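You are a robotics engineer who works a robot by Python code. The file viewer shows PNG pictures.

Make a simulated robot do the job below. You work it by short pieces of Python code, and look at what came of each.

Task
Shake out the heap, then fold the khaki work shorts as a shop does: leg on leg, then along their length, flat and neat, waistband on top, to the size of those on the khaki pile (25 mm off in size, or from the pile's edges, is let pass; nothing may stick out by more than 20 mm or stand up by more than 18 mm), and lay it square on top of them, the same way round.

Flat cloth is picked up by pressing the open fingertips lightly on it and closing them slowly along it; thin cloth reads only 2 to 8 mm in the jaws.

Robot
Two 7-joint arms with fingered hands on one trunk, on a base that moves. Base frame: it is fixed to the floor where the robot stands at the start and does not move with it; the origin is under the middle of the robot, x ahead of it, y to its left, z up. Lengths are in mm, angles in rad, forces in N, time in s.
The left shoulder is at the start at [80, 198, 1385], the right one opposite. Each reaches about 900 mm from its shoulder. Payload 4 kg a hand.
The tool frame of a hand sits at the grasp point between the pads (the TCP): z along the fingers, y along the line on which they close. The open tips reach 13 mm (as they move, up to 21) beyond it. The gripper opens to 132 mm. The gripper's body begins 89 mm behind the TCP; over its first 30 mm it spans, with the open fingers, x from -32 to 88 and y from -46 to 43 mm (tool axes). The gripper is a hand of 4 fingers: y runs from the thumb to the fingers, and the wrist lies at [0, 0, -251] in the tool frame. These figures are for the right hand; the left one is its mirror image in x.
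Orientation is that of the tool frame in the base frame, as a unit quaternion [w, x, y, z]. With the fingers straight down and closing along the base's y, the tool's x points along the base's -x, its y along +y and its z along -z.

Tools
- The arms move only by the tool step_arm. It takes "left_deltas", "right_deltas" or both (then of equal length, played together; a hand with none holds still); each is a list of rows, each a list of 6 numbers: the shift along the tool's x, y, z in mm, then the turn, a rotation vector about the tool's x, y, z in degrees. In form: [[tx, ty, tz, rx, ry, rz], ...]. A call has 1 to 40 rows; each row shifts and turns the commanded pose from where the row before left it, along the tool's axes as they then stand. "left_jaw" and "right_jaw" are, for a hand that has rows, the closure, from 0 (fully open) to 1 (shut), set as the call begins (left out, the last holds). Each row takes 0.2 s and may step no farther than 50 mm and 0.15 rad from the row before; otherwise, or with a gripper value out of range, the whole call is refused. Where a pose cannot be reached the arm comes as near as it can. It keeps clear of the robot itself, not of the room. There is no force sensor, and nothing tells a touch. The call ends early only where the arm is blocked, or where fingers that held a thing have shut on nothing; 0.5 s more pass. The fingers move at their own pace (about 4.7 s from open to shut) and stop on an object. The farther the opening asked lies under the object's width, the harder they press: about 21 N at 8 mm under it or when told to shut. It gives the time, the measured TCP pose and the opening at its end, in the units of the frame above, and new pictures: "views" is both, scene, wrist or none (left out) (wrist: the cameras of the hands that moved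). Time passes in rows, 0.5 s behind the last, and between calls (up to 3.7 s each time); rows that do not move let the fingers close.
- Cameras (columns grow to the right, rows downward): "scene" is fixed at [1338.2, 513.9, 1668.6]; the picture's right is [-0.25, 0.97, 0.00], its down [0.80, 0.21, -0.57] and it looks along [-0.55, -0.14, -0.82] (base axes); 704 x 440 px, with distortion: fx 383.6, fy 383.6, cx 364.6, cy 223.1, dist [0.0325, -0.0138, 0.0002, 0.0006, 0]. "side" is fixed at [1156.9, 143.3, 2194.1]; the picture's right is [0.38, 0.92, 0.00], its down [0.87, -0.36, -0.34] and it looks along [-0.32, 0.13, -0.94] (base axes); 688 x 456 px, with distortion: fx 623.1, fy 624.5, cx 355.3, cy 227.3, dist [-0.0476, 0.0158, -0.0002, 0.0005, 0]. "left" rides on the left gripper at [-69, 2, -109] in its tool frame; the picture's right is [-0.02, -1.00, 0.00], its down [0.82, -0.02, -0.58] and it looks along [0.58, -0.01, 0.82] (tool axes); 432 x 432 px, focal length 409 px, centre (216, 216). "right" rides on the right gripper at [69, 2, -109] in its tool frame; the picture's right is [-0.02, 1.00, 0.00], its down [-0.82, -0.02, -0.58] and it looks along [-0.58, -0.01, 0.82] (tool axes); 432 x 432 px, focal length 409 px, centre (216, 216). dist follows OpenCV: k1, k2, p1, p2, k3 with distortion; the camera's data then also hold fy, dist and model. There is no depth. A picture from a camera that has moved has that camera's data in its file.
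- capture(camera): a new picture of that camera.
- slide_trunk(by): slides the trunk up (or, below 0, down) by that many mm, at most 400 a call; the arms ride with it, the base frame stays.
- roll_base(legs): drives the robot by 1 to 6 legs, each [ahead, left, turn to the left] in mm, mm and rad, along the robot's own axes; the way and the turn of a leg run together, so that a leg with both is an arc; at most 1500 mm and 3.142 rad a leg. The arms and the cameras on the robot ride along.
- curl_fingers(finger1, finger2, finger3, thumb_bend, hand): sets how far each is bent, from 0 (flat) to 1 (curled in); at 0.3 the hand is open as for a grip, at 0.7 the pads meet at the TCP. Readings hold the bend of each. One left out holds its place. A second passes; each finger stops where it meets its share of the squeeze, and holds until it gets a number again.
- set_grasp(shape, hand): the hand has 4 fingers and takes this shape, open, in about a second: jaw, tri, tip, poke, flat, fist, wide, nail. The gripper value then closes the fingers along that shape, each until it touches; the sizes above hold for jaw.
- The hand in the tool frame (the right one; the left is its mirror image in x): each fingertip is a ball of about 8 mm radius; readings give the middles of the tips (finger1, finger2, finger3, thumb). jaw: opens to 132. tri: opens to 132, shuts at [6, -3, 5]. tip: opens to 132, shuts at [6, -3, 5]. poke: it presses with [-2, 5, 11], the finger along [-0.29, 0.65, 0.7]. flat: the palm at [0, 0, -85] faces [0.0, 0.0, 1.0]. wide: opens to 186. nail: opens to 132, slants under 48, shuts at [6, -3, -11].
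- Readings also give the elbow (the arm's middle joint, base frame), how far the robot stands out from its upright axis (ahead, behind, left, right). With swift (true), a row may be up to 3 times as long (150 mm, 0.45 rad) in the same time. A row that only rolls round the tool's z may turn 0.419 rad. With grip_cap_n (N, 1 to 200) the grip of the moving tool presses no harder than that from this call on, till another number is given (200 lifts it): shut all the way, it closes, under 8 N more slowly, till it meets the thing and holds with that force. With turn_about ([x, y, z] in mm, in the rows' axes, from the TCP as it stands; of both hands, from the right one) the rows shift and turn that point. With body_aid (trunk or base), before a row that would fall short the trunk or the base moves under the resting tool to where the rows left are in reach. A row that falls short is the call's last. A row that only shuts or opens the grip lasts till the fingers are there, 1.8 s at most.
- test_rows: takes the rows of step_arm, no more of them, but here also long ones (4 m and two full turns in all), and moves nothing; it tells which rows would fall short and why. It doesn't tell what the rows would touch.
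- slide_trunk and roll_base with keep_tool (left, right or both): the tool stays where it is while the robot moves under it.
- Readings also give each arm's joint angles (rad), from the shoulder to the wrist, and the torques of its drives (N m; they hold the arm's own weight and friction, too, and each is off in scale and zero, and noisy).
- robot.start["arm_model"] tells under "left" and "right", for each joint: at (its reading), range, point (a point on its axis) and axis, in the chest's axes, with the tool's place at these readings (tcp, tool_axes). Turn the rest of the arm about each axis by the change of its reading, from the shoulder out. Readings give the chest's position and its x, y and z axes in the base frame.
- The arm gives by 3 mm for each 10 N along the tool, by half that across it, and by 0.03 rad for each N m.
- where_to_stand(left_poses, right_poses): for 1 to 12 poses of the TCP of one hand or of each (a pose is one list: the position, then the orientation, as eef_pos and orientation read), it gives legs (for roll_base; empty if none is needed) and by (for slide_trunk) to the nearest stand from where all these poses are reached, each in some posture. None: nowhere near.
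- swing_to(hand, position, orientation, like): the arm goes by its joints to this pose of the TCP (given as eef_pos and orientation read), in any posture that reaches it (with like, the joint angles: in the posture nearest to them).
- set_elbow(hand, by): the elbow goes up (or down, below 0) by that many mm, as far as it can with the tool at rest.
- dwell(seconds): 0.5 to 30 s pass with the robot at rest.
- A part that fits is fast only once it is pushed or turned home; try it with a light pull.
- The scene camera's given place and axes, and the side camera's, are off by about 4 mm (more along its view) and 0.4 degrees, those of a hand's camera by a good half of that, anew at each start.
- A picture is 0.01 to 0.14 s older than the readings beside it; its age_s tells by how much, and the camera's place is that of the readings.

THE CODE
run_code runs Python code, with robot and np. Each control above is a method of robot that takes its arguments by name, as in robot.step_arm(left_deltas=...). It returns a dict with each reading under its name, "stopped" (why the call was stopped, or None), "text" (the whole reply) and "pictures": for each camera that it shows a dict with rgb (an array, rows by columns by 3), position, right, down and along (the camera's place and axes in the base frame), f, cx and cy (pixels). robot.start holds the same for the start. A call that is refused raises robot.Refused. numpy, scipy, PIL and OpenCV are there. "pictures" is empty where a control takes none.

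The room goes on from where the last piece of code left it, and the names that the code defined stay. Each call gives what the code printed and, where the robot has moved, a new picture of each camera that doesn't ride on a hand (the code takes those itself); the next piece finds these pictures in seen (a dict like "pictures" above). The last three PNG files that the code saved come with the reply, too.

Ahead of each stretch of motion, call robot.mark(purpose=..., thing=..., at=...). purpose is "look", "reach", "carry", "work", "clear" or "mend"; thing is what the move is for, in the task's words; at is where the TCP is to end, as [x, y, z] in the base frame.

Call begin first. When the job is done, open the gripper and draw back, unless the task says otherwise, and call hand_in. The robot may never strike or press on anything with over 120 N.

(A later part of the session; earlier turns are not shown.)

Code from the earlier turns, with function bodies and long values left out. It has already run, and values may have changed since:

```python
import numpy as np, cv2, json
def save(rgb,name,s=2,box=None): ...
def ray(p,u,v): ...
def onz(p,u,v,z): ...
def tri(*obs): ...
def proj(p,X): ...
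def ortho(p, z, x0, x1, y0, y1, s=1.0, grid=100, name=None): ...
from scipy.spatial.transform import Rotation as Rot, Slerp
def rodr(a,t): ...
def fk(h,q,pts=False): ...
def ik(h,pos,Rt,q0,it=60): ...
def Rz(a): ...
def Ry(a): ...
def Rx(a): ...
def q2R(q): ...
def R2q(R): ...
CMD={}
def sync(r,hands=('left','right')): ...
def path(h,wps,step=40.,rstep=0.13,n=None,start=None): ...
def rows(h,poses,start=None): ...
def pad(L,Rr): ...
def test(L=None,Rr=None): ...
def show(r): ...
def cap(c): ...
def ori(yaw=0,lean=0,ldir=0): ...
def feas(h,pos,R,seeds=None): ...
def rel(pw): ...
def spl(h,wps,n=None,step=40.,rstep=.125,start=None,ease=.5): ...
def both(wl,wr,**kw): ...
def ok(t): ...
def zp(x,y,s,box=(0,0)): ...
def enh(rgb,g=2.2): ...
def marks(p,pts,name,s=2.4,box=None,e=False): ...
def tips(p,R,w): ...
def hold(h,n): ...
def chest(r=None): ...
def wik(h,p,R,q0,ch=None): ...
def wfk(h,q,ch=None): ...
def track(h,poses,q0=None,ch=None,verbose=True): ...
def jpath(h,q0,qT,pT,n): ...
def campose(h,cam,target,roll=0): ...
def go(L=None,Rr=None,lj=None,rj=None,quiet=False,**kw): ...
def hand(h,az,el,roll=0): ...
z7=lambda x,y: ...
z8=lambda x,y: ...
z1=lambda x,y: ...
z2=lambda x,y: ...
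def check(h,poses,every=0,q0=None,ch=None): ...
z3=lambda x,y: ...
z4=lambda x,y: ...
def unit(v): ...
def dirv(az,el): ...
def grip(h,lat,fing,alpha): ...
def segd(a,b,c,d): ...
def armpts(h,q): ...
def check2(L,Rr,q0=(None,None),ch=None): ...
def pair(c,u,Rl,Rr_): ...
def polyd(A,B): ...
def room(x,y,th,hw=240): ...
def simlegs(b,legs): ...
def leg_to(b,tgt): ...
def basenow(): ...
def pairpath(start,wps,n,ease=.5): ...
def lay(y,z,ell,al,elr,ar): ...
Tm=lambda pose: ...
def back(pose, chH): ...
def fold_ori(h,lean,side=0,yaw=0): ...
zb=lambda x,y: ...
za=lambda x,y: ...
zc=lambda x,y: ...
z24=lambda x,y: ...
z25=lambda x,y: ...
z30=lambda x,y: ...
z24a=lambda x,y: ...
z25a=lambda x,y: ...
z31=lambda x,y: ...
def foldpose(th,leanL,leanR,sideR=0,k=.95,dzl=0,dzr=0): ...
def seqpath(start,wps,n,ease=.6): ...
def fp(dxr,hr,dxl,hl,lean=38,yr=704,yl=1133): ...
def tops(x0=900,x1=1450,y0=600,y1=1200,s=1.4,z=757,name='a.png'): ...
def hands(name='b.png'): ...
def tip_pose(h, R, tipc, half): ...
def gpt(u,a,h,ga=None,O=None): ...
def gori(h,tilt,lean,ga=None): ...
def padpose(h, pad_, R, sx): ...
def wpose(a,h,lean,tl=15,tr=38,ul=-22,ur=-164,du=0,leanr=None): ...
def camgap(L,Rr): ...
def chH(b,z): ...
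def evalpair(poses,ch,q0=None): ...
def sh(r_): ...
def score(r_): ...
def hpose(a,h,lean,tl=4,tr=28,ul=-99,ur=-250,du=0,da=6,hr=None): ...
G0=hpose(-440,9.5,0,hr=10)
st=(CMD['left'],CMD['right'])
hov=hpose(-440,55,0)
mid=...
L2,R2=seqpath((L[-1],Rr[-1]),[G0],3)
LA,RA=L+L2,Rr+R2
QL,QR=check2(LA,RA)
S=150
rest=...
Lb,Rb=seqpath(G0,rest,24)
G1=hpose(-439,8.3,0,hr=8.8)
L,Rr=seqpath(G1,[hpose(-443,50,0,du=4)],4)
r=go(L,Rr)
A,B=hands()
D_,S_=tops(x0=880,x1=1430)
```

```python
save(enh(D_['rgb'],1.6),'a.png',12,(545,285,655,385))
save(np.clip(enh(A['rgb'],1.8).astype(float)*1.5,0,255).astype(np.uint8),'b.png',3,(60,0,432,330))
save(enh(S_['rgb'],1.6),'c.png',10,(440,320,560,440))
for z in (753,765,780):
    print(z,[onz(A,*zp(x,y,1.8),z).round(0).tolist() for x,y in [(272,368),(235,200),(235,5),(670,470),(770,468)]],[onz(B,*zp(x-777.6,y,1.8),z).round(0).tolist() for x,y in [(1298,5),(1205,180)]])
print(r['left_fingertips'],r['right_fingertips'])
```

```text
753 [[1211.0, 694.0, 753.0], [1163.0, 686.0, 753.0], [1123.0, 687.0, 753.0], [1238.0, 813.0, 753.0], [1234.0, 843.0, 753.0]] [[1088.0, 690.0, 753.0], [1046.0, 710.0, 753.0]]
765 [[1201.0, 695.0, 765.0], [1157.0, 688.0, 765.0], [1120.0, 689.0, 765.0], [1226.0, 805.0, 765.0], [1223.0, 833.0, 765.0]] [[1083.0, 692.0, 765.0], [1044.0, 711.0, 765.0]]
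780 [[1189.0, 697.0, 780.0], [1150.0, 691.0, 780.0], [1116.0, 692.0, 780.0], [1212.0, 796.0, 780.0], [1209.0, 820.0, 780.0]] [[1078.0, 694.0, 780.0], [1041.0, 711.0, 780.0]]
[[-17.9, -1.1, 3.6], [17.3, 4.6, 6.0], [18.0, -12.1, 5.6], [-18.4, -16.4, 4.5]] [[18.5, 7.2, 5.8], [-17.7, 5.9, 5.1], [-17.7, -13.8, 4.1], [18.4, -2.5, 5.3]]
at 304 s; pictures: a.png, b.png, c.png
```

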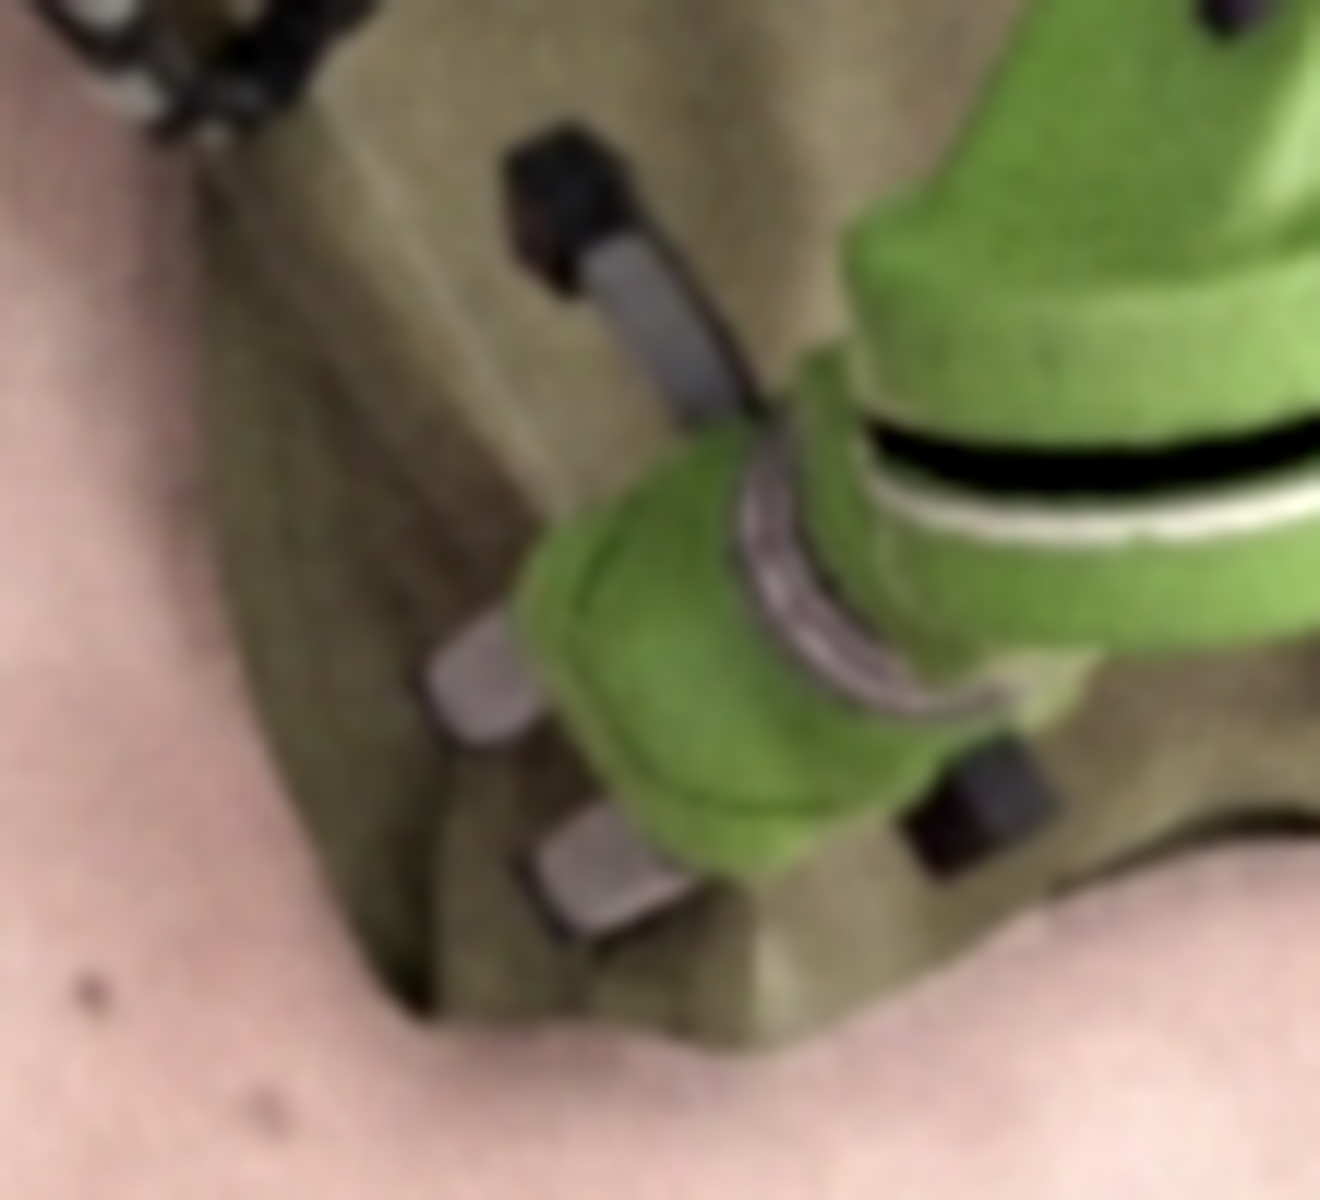

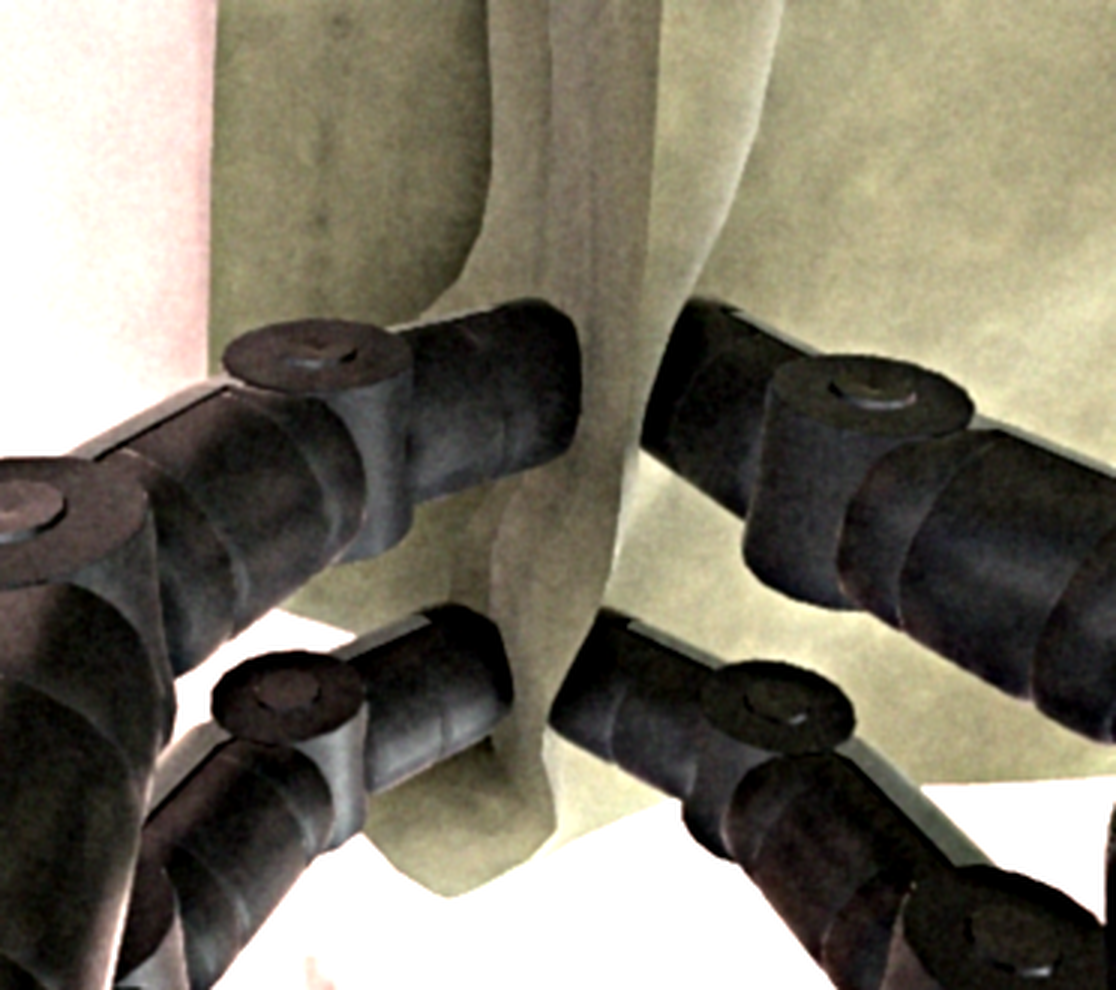

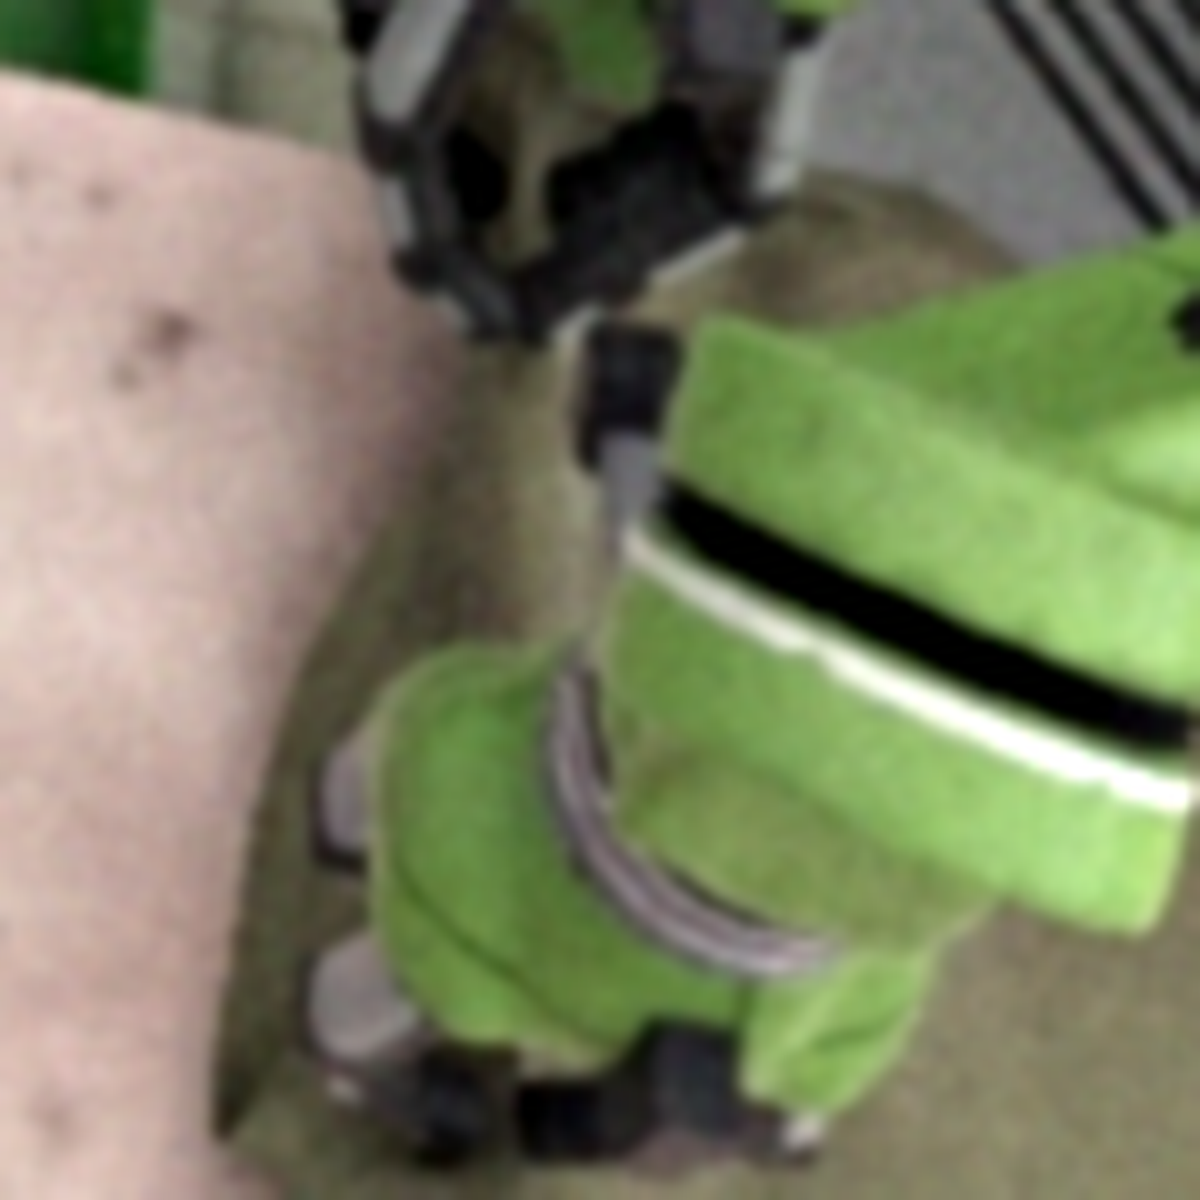

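```python
st=(CMD['left'],CMD['right'])
T1=hpose(-446,19,0,du=1,da=10,hr=15)
robot.mark(purpose='mend',thing='khaki work shorts',at=T1[0][0].round().tolist())
L,Rr=seqpath(st,[T1],3)
go(L,Rr,quiet=True)
T2=hpose(-452,20,0,du=1);T3=hpose(-445,36,0,du=1)
L=path('left',[(*T2[0],7),(*T3[0],3)])
r=go(L=L,lj=.65)
A,B=hands();D_,S_=tops(x0=880,x1=1430)
```

```text
t 308.8 stopped None base [637.3, 1152.1, -0.915] chest [638.1, 1147.9, 1158.7]
  left [1160.4, 719.8, 791.4] err [ 1.6 -0.7 -1.3] 0.1 w 47.1 q [-0.1, 0.58, 0.83, 0.33, 0.66, -2.11, 0.23] elb [980.0, 982.0, 1027.0]
  right [1003.3, 718.5, 777.4] err [-0.2 -0.1 -1. ] 0.5 w 0.0 q [-0.3, -0.02, 0.88, 1.15, 0.94, -1.96, 1.59] elb [646.1, 883.0, 908.0]
at 309 s; pictures: scene, side, b.png, a.png
```

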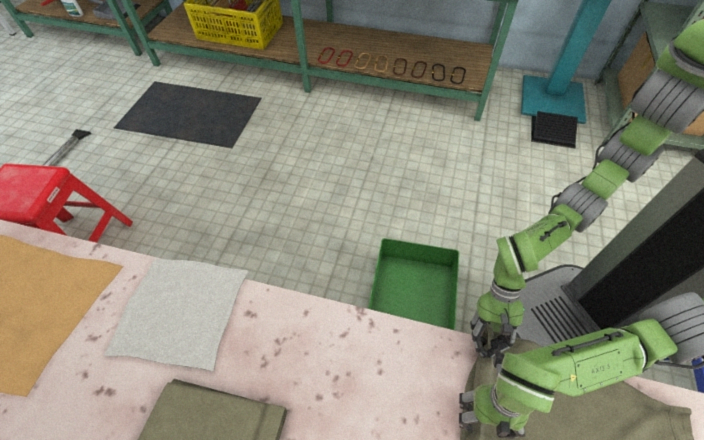

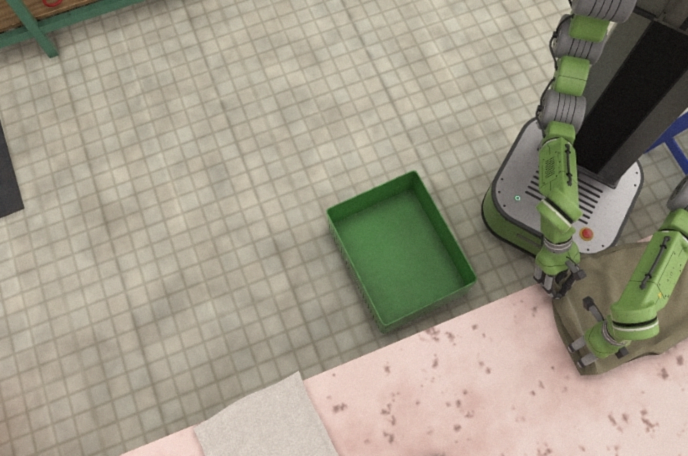

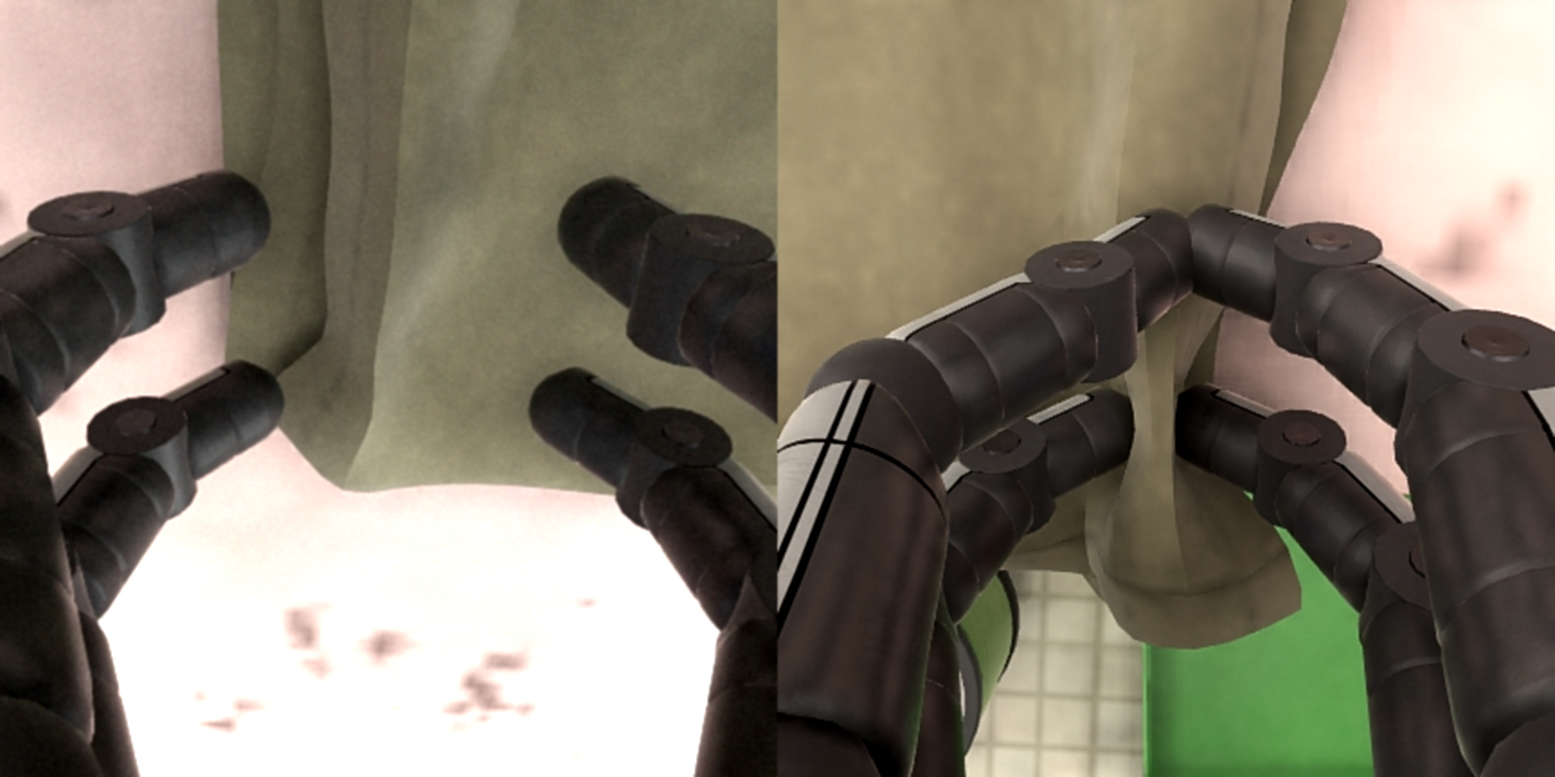

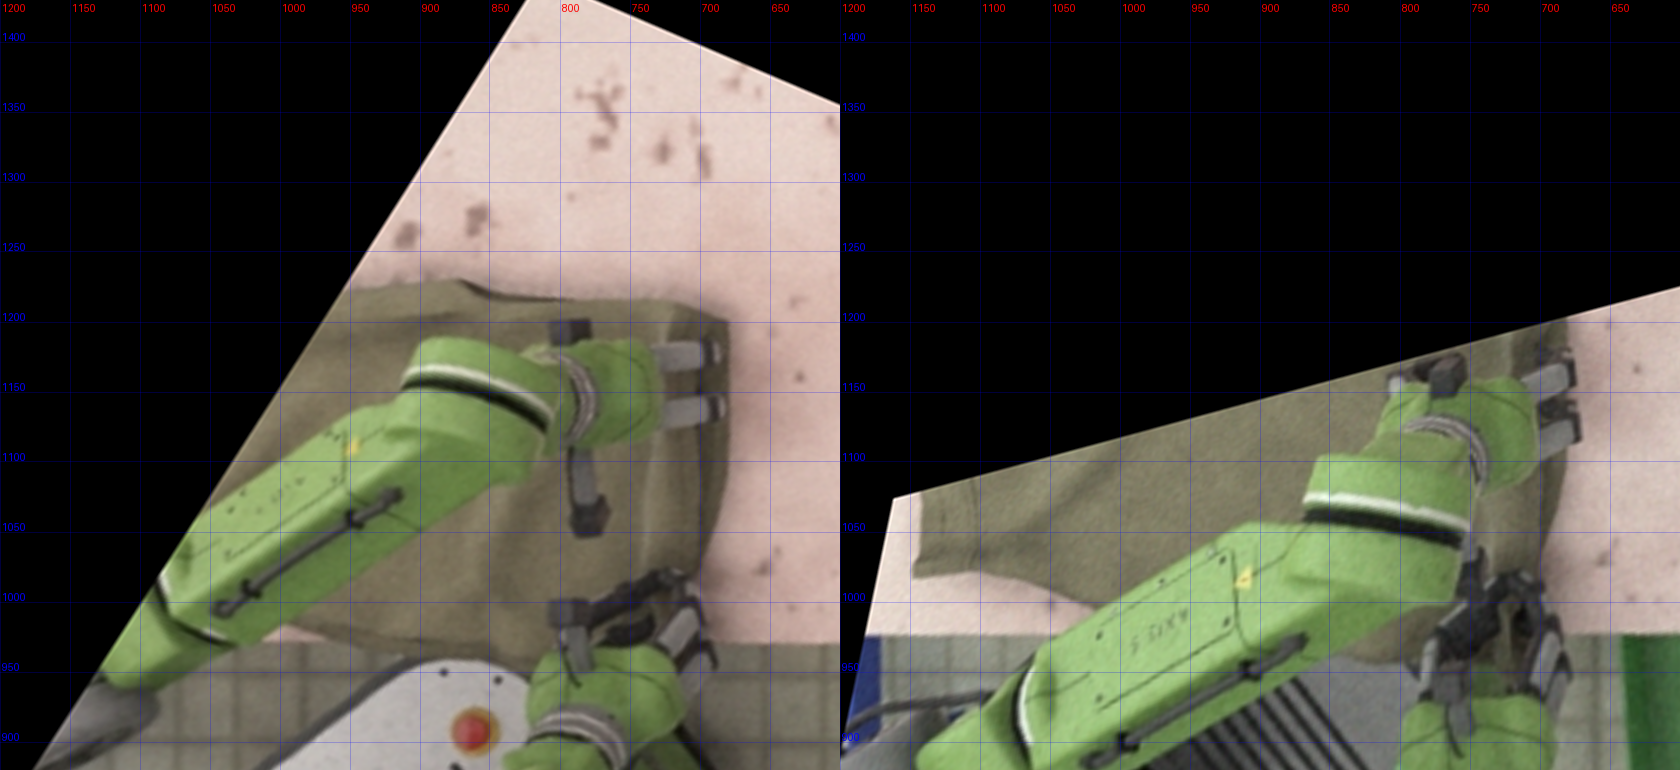

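```python
for z in (753,758):
    print(z,[onz(A,*zp(x,y,1.8),z).round(0).tolist() for x,y in [(218,5),(225,160),(228,350),(325,5),(328,200),(325,335),(285,370),(405,5),(395,250),(372,420),(350,490)]])
ortho(A,754,1080,1260,650,790,5,grid=20,name='a.png');
```

```text
753 [[1117.0, 684.0, 753.0], [1145.0, 684.0, 753.0], [1192.0, 683.0, 753.0], [1115.0, 703.0, 753.0], [1152.0, 705.0, 753.0], [1186.0, 706.0, 753.0], [1197.0, 696.0, 753.0], [1114.0, 717.0, 753.0], [1162.0, 720.0, 753.0], [1211.0, 719.0, 753.0], [1238.0, 715.0, 753.0]]
758 [[1116.0, 685.0, 758.0], [1143.0, 685.0, 758.0], [1189.0, 684.0, 758.0], [1114.0, 703.0, 758.0], [1149.0, 705.0, 758.0], [1182.0, 706.0, 758.0], [1193.0, 697.0, 758.0], [1113.0, 717.0, 758.0], [1159.0, 720.0, 758.0], [1207.0, 719.0, 758.0], [1233.0, 715.0, 758.0]]
at 309 s; pictures: a.png
```

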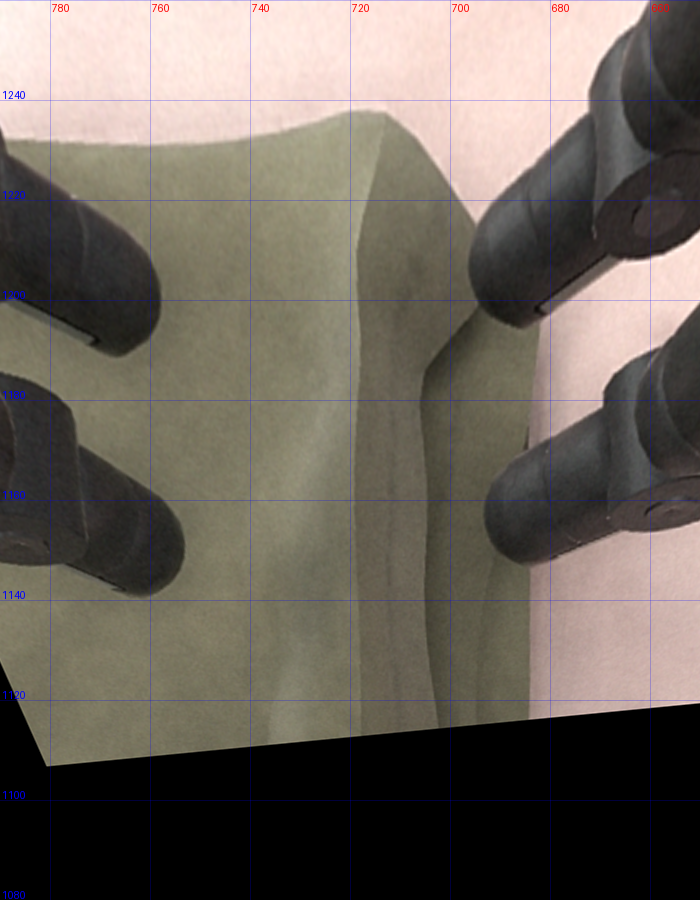

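```python
G2=hpose(-441,7.8,-2.5,tl=1.5,ul=-101)
print(G2[0][0].round(1),camgap([G2[0]],[CMD['right']]))
robot.mark(purpose='mend',thing='khaki work shorts',at=G2[0][0].round().tolist())
L=path('left',[(*hpose(-441,16,-2.5,tl=1.5,ul=-101)[0],2),(*G2[0],3)])
r=go(L=L)
R=CMD['left'][1];print([(np.array(r['left_eef_pos'])+R@np.array(t_)).round(1).tolist() for t_ in r['left_fingertips']])
A=cap('left');save(enh(A['rgb'],1.2),'a.png',2)
```

```text
[1155.8  724.   763.8] [40.10806784]
t 310.2 stopped None base [637.3, 1152.1, -0.915] chest [637.5, 1148.5, 1158.8]
  left [1157.4, 722.3, 766.3] err [ 1.6 -1.7  2.5] 0.3 w 46.9 q [-0.09, 0.66, 0.72, 0.29, 0.66, -2.07, 0.21] elb [987.0, 974.0, 1028.0]
  right [1003.1, 718.8, 777.5] err [-0.4  0.2 -0.9] 0.5 w 0.0 q [-0.3, -0.02, 0.88, 1.14, 0.94, -1.96, 1.59] elb [646.0, 882.0, 908.0]
[[1141.8, 691.4, 759.2], [1177.7, 692.7, 761.5], [1173.8, 755.1, 762.7], [1136.9, 751.9, 761.9]]
at 310 s; pictures: scene, side, a.png
```

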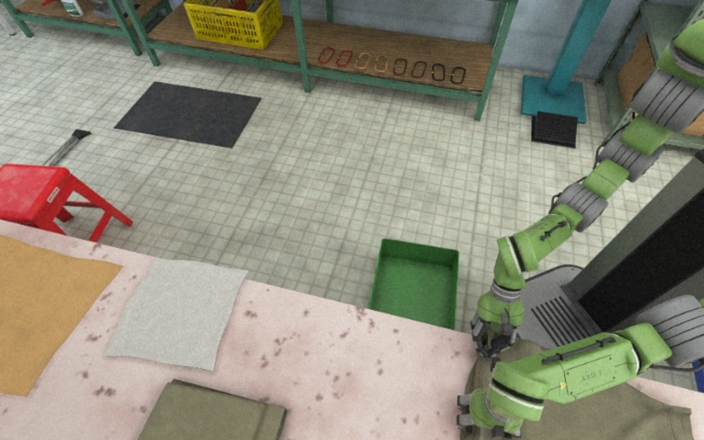

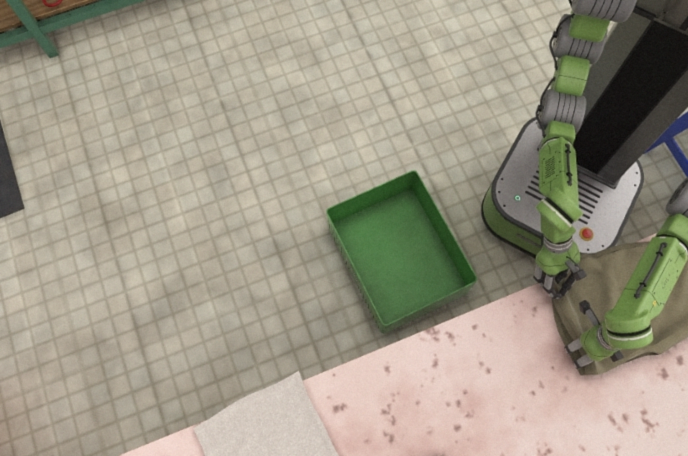

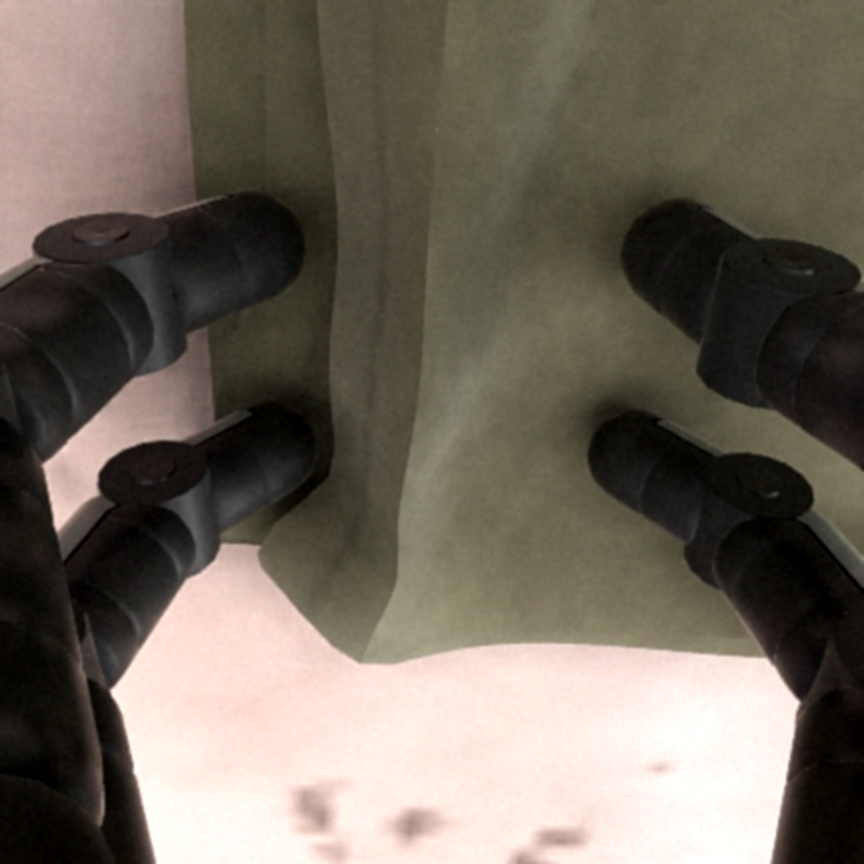

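```python
G3=hpose(-440,6.0,-2.5,tl=1.5,ul=-101)
L=path('left',[(*G3[0],1),(*G3[0],9)])
r=go(L=L,lj=1)
print(r['left_fingertips'])
A=cap('left');save(enh(A['rgb'],1.2),'c.png',1.8)
robot.mark(purpose='work',thing='khaki work shorts',at=hpose(-443,50,0)[0][0].round().tolist())
def hp(a,h,lean,du=0,**k):
    kw=dict(tl=1.5,tr=28,ul=-101,ur=-250,da=6);kw.update(k)
    return hpose(a,h,lean,du=du,**kw)
L,Rr=seqpath((CMD['left'],CMD['right']),[hp(-443,52,0,du=4)],4)
r=go(L,Rr)
print(r['left_fingertips'],r['right_fingertips'])
A,B=hands();D_,S_=tops(x0=880,x1=1430)
```

```text
t 312.7 stopped None base [637.4, 1152.1, -0.915] chest [637.3, 1148.5, 1158.8]
  left [1158.0, 722.9, 766.0] err [ 2.2 -2.1  4. ] 0.2 w 17.9 q [-0.09, 0.66, 0.71, 0.29, 0.66, -2.07, 0.2] elb [987.0, 974.0, 1028.0]
  right [1003.0, 718.7, 777.7] err [-0.5  0.1 -0.7] 0.5 w 0.0 q [-0.3, -0.02, 0.88, 1.14, 0.94, -1.96, 1.59] elb [646.0, 882.0, 908.0]
[[-18.2, 9.9, 5.1], [18.3, 2.9, 6.1], [18.0, -20.1, 6.2], [-18.7, -24.0, 4.6]]
t 314.1 stopped None base [637.3, 1152.1, -0.915] chest [638.2, 1148.0, 1158.7]
  left [1161.5, 722.8, 807.0] err [ 1.5  0.2 -1. ] 0.2 w 13.3 q [-0.08, 0.62, 0.86, 0.27, 0.72, -2.16, 0.24] elb [986.0, 982.0, 1042.0]
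  right [1006.9, 718.0, 815.1] err [ 0.3  0.2 -0.3] 0.2 w 0.0 q [-0.3, -0.0, 0.96, 1.11, 1.0, -2.07, 1.68] elb [655.0, 876.0, 924.0]
[[-18.6, -1.7, 2.8], [17.3, -1.3, 5.9], [17.9, -18.0, 3.9], [-18.7, -18.9, 3.8]] [[18.5, 7.2, 5.8], [-17.7, 5.9, 5.1], [-17.7, -13.8, 4.1], [18.4, -2.5, 5.3]]
at 314 s; pictures: scene, side, c.png, b.png, a.png
```

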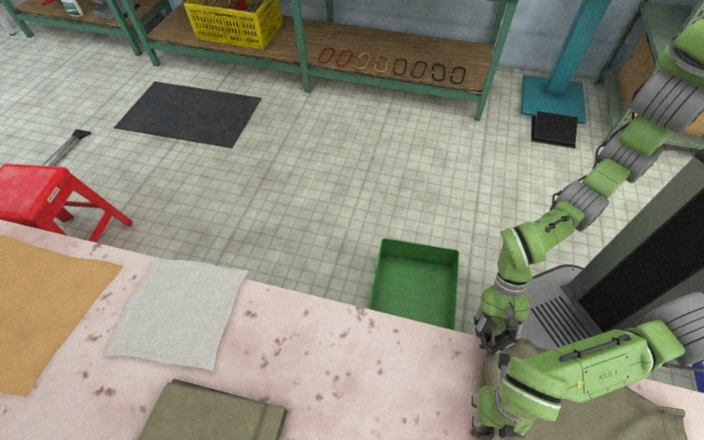

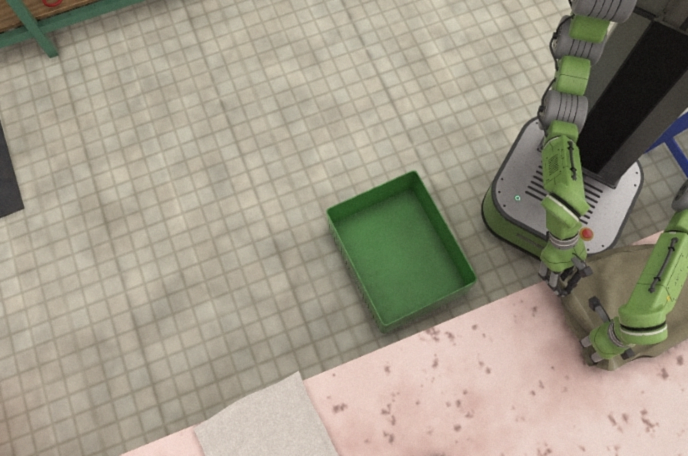

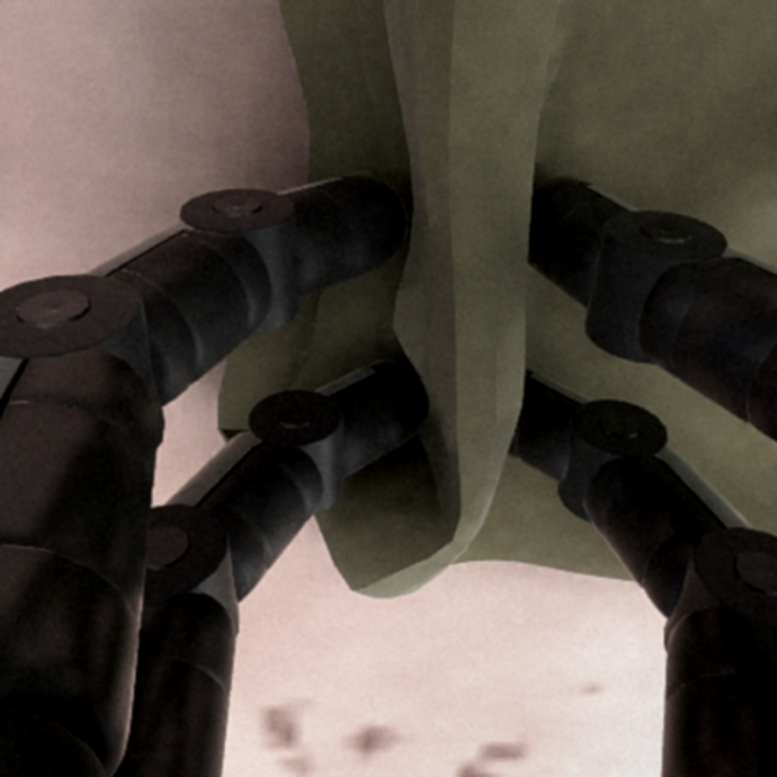

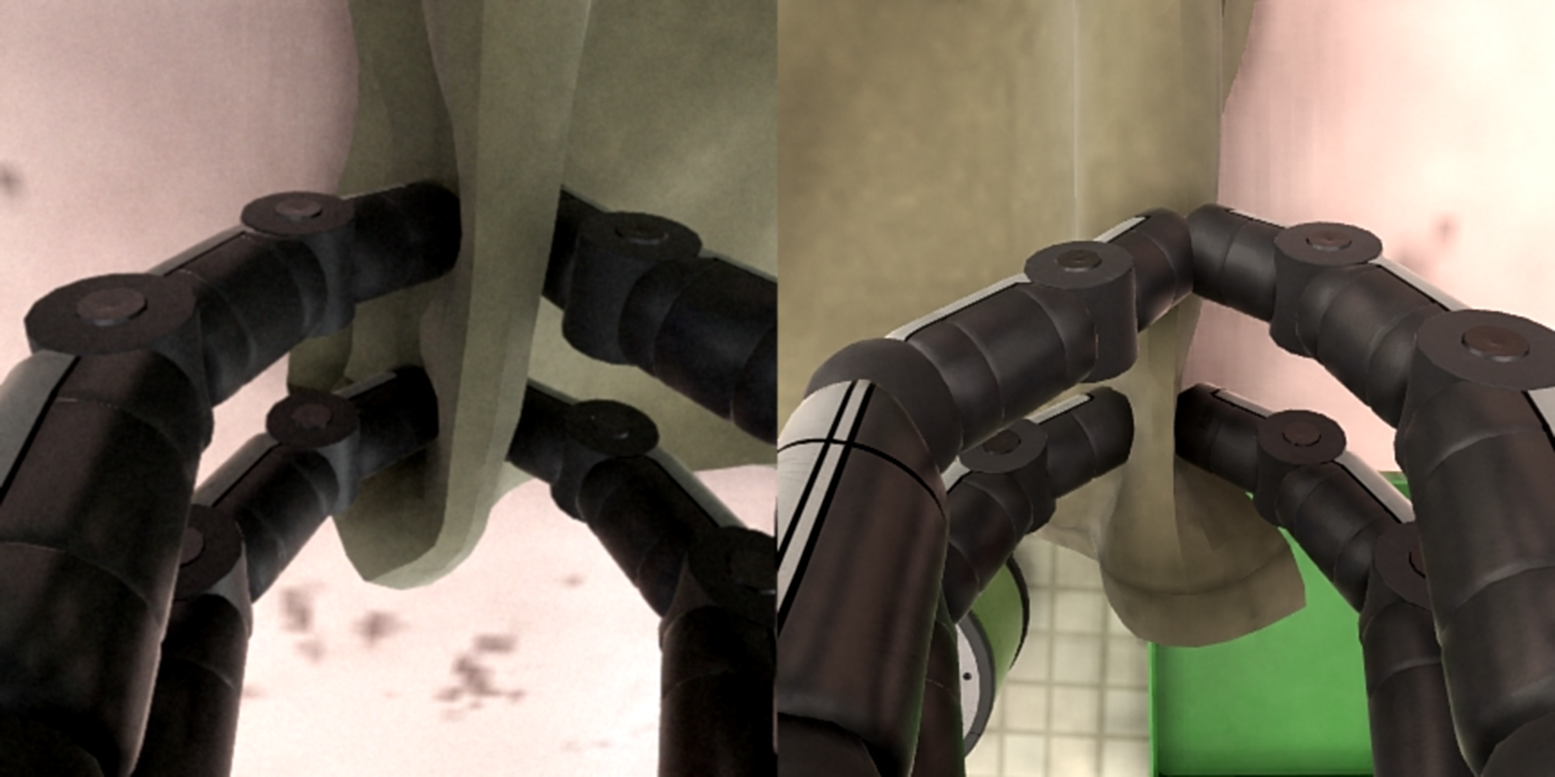

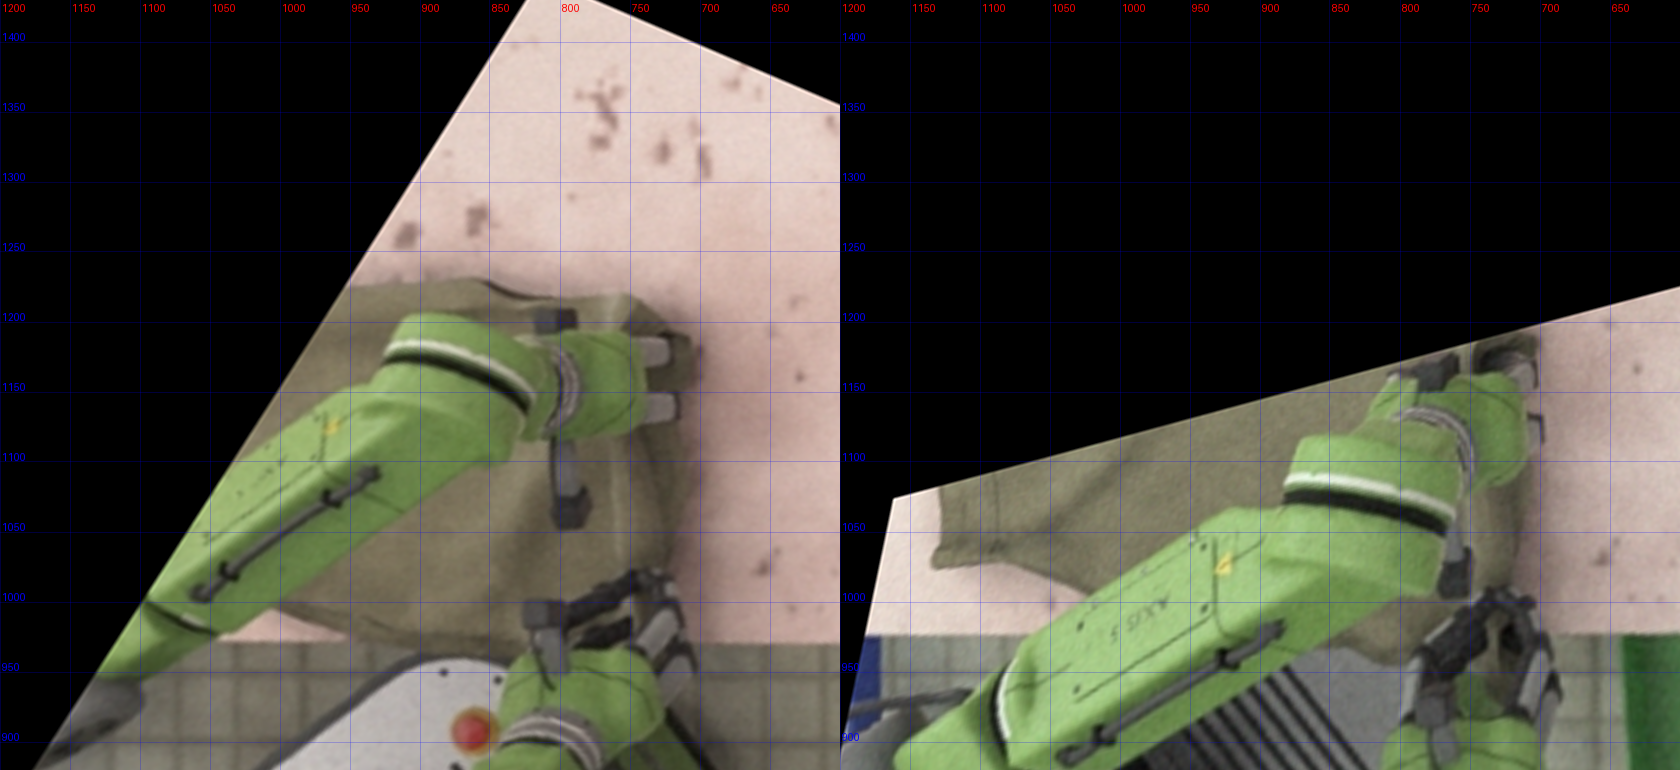

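```python
save(enh(D_['rgb'],1.8),'a.png',14,(555,300,635,380))
save(np.clip(enh(A['rgb'],1.8).astype(float)*1.7,0,255).astype(np.uint8),'b.png',3.5,(100,0,400,340))
save(enh(S_['rgb'],1.8),'c.png',14,(455,360,525,440))
for z in (753,765,780,790):
    print(z,[onz(A,*zp(x,y,1.8),z).round(0).tolist() for x,y in [(290,390),(340,190),(357,100),(350,5)]],[onz(B,*zp(x-777.6,y,1.8),z).round(0).tolist() for x,y in [(1253,5),(1222,110)]])
```

```text
753 [[1213.0, 699.0, 753.0], [1155.0, 710.0, 753.0], [1135.0, 712.0, 753.0], [1117.0, 710.0, 753.0]] [[1088.0, 701.0, 753.0], [1063.0, 707.0, 753.0]]
765 [[1204.0, 700.0, 765.0], [1150.0, 710.0, 765.0], [1132.0, 712.0, 765.0], [1115.0, 710.0, 765.0]] [[1083.0, 702.0, 765.0], [1060.0, 708.0, 765.0]]
780 [[1193.0, 702.0, 780.0], [1144.0, 711.0, 780.0], [1128.0, 713.0, 780.0], [1113.0, 711.0, 780.0]] [[1078.0, 703.0, 780.0], [1056.0, 709.0, 780.0]]
790 [[1185.0, 703.0, 790.0], [1140.0, 711.0, 790.0], [1125.0, 713.0, 790.0], [1111.0, 711.0, 790.0]] [[1074.0, 704.0, 790.0], [1054.0, 709.0, 790.0]]
at 314 s; pictures: a.png, b.png, c.png
```

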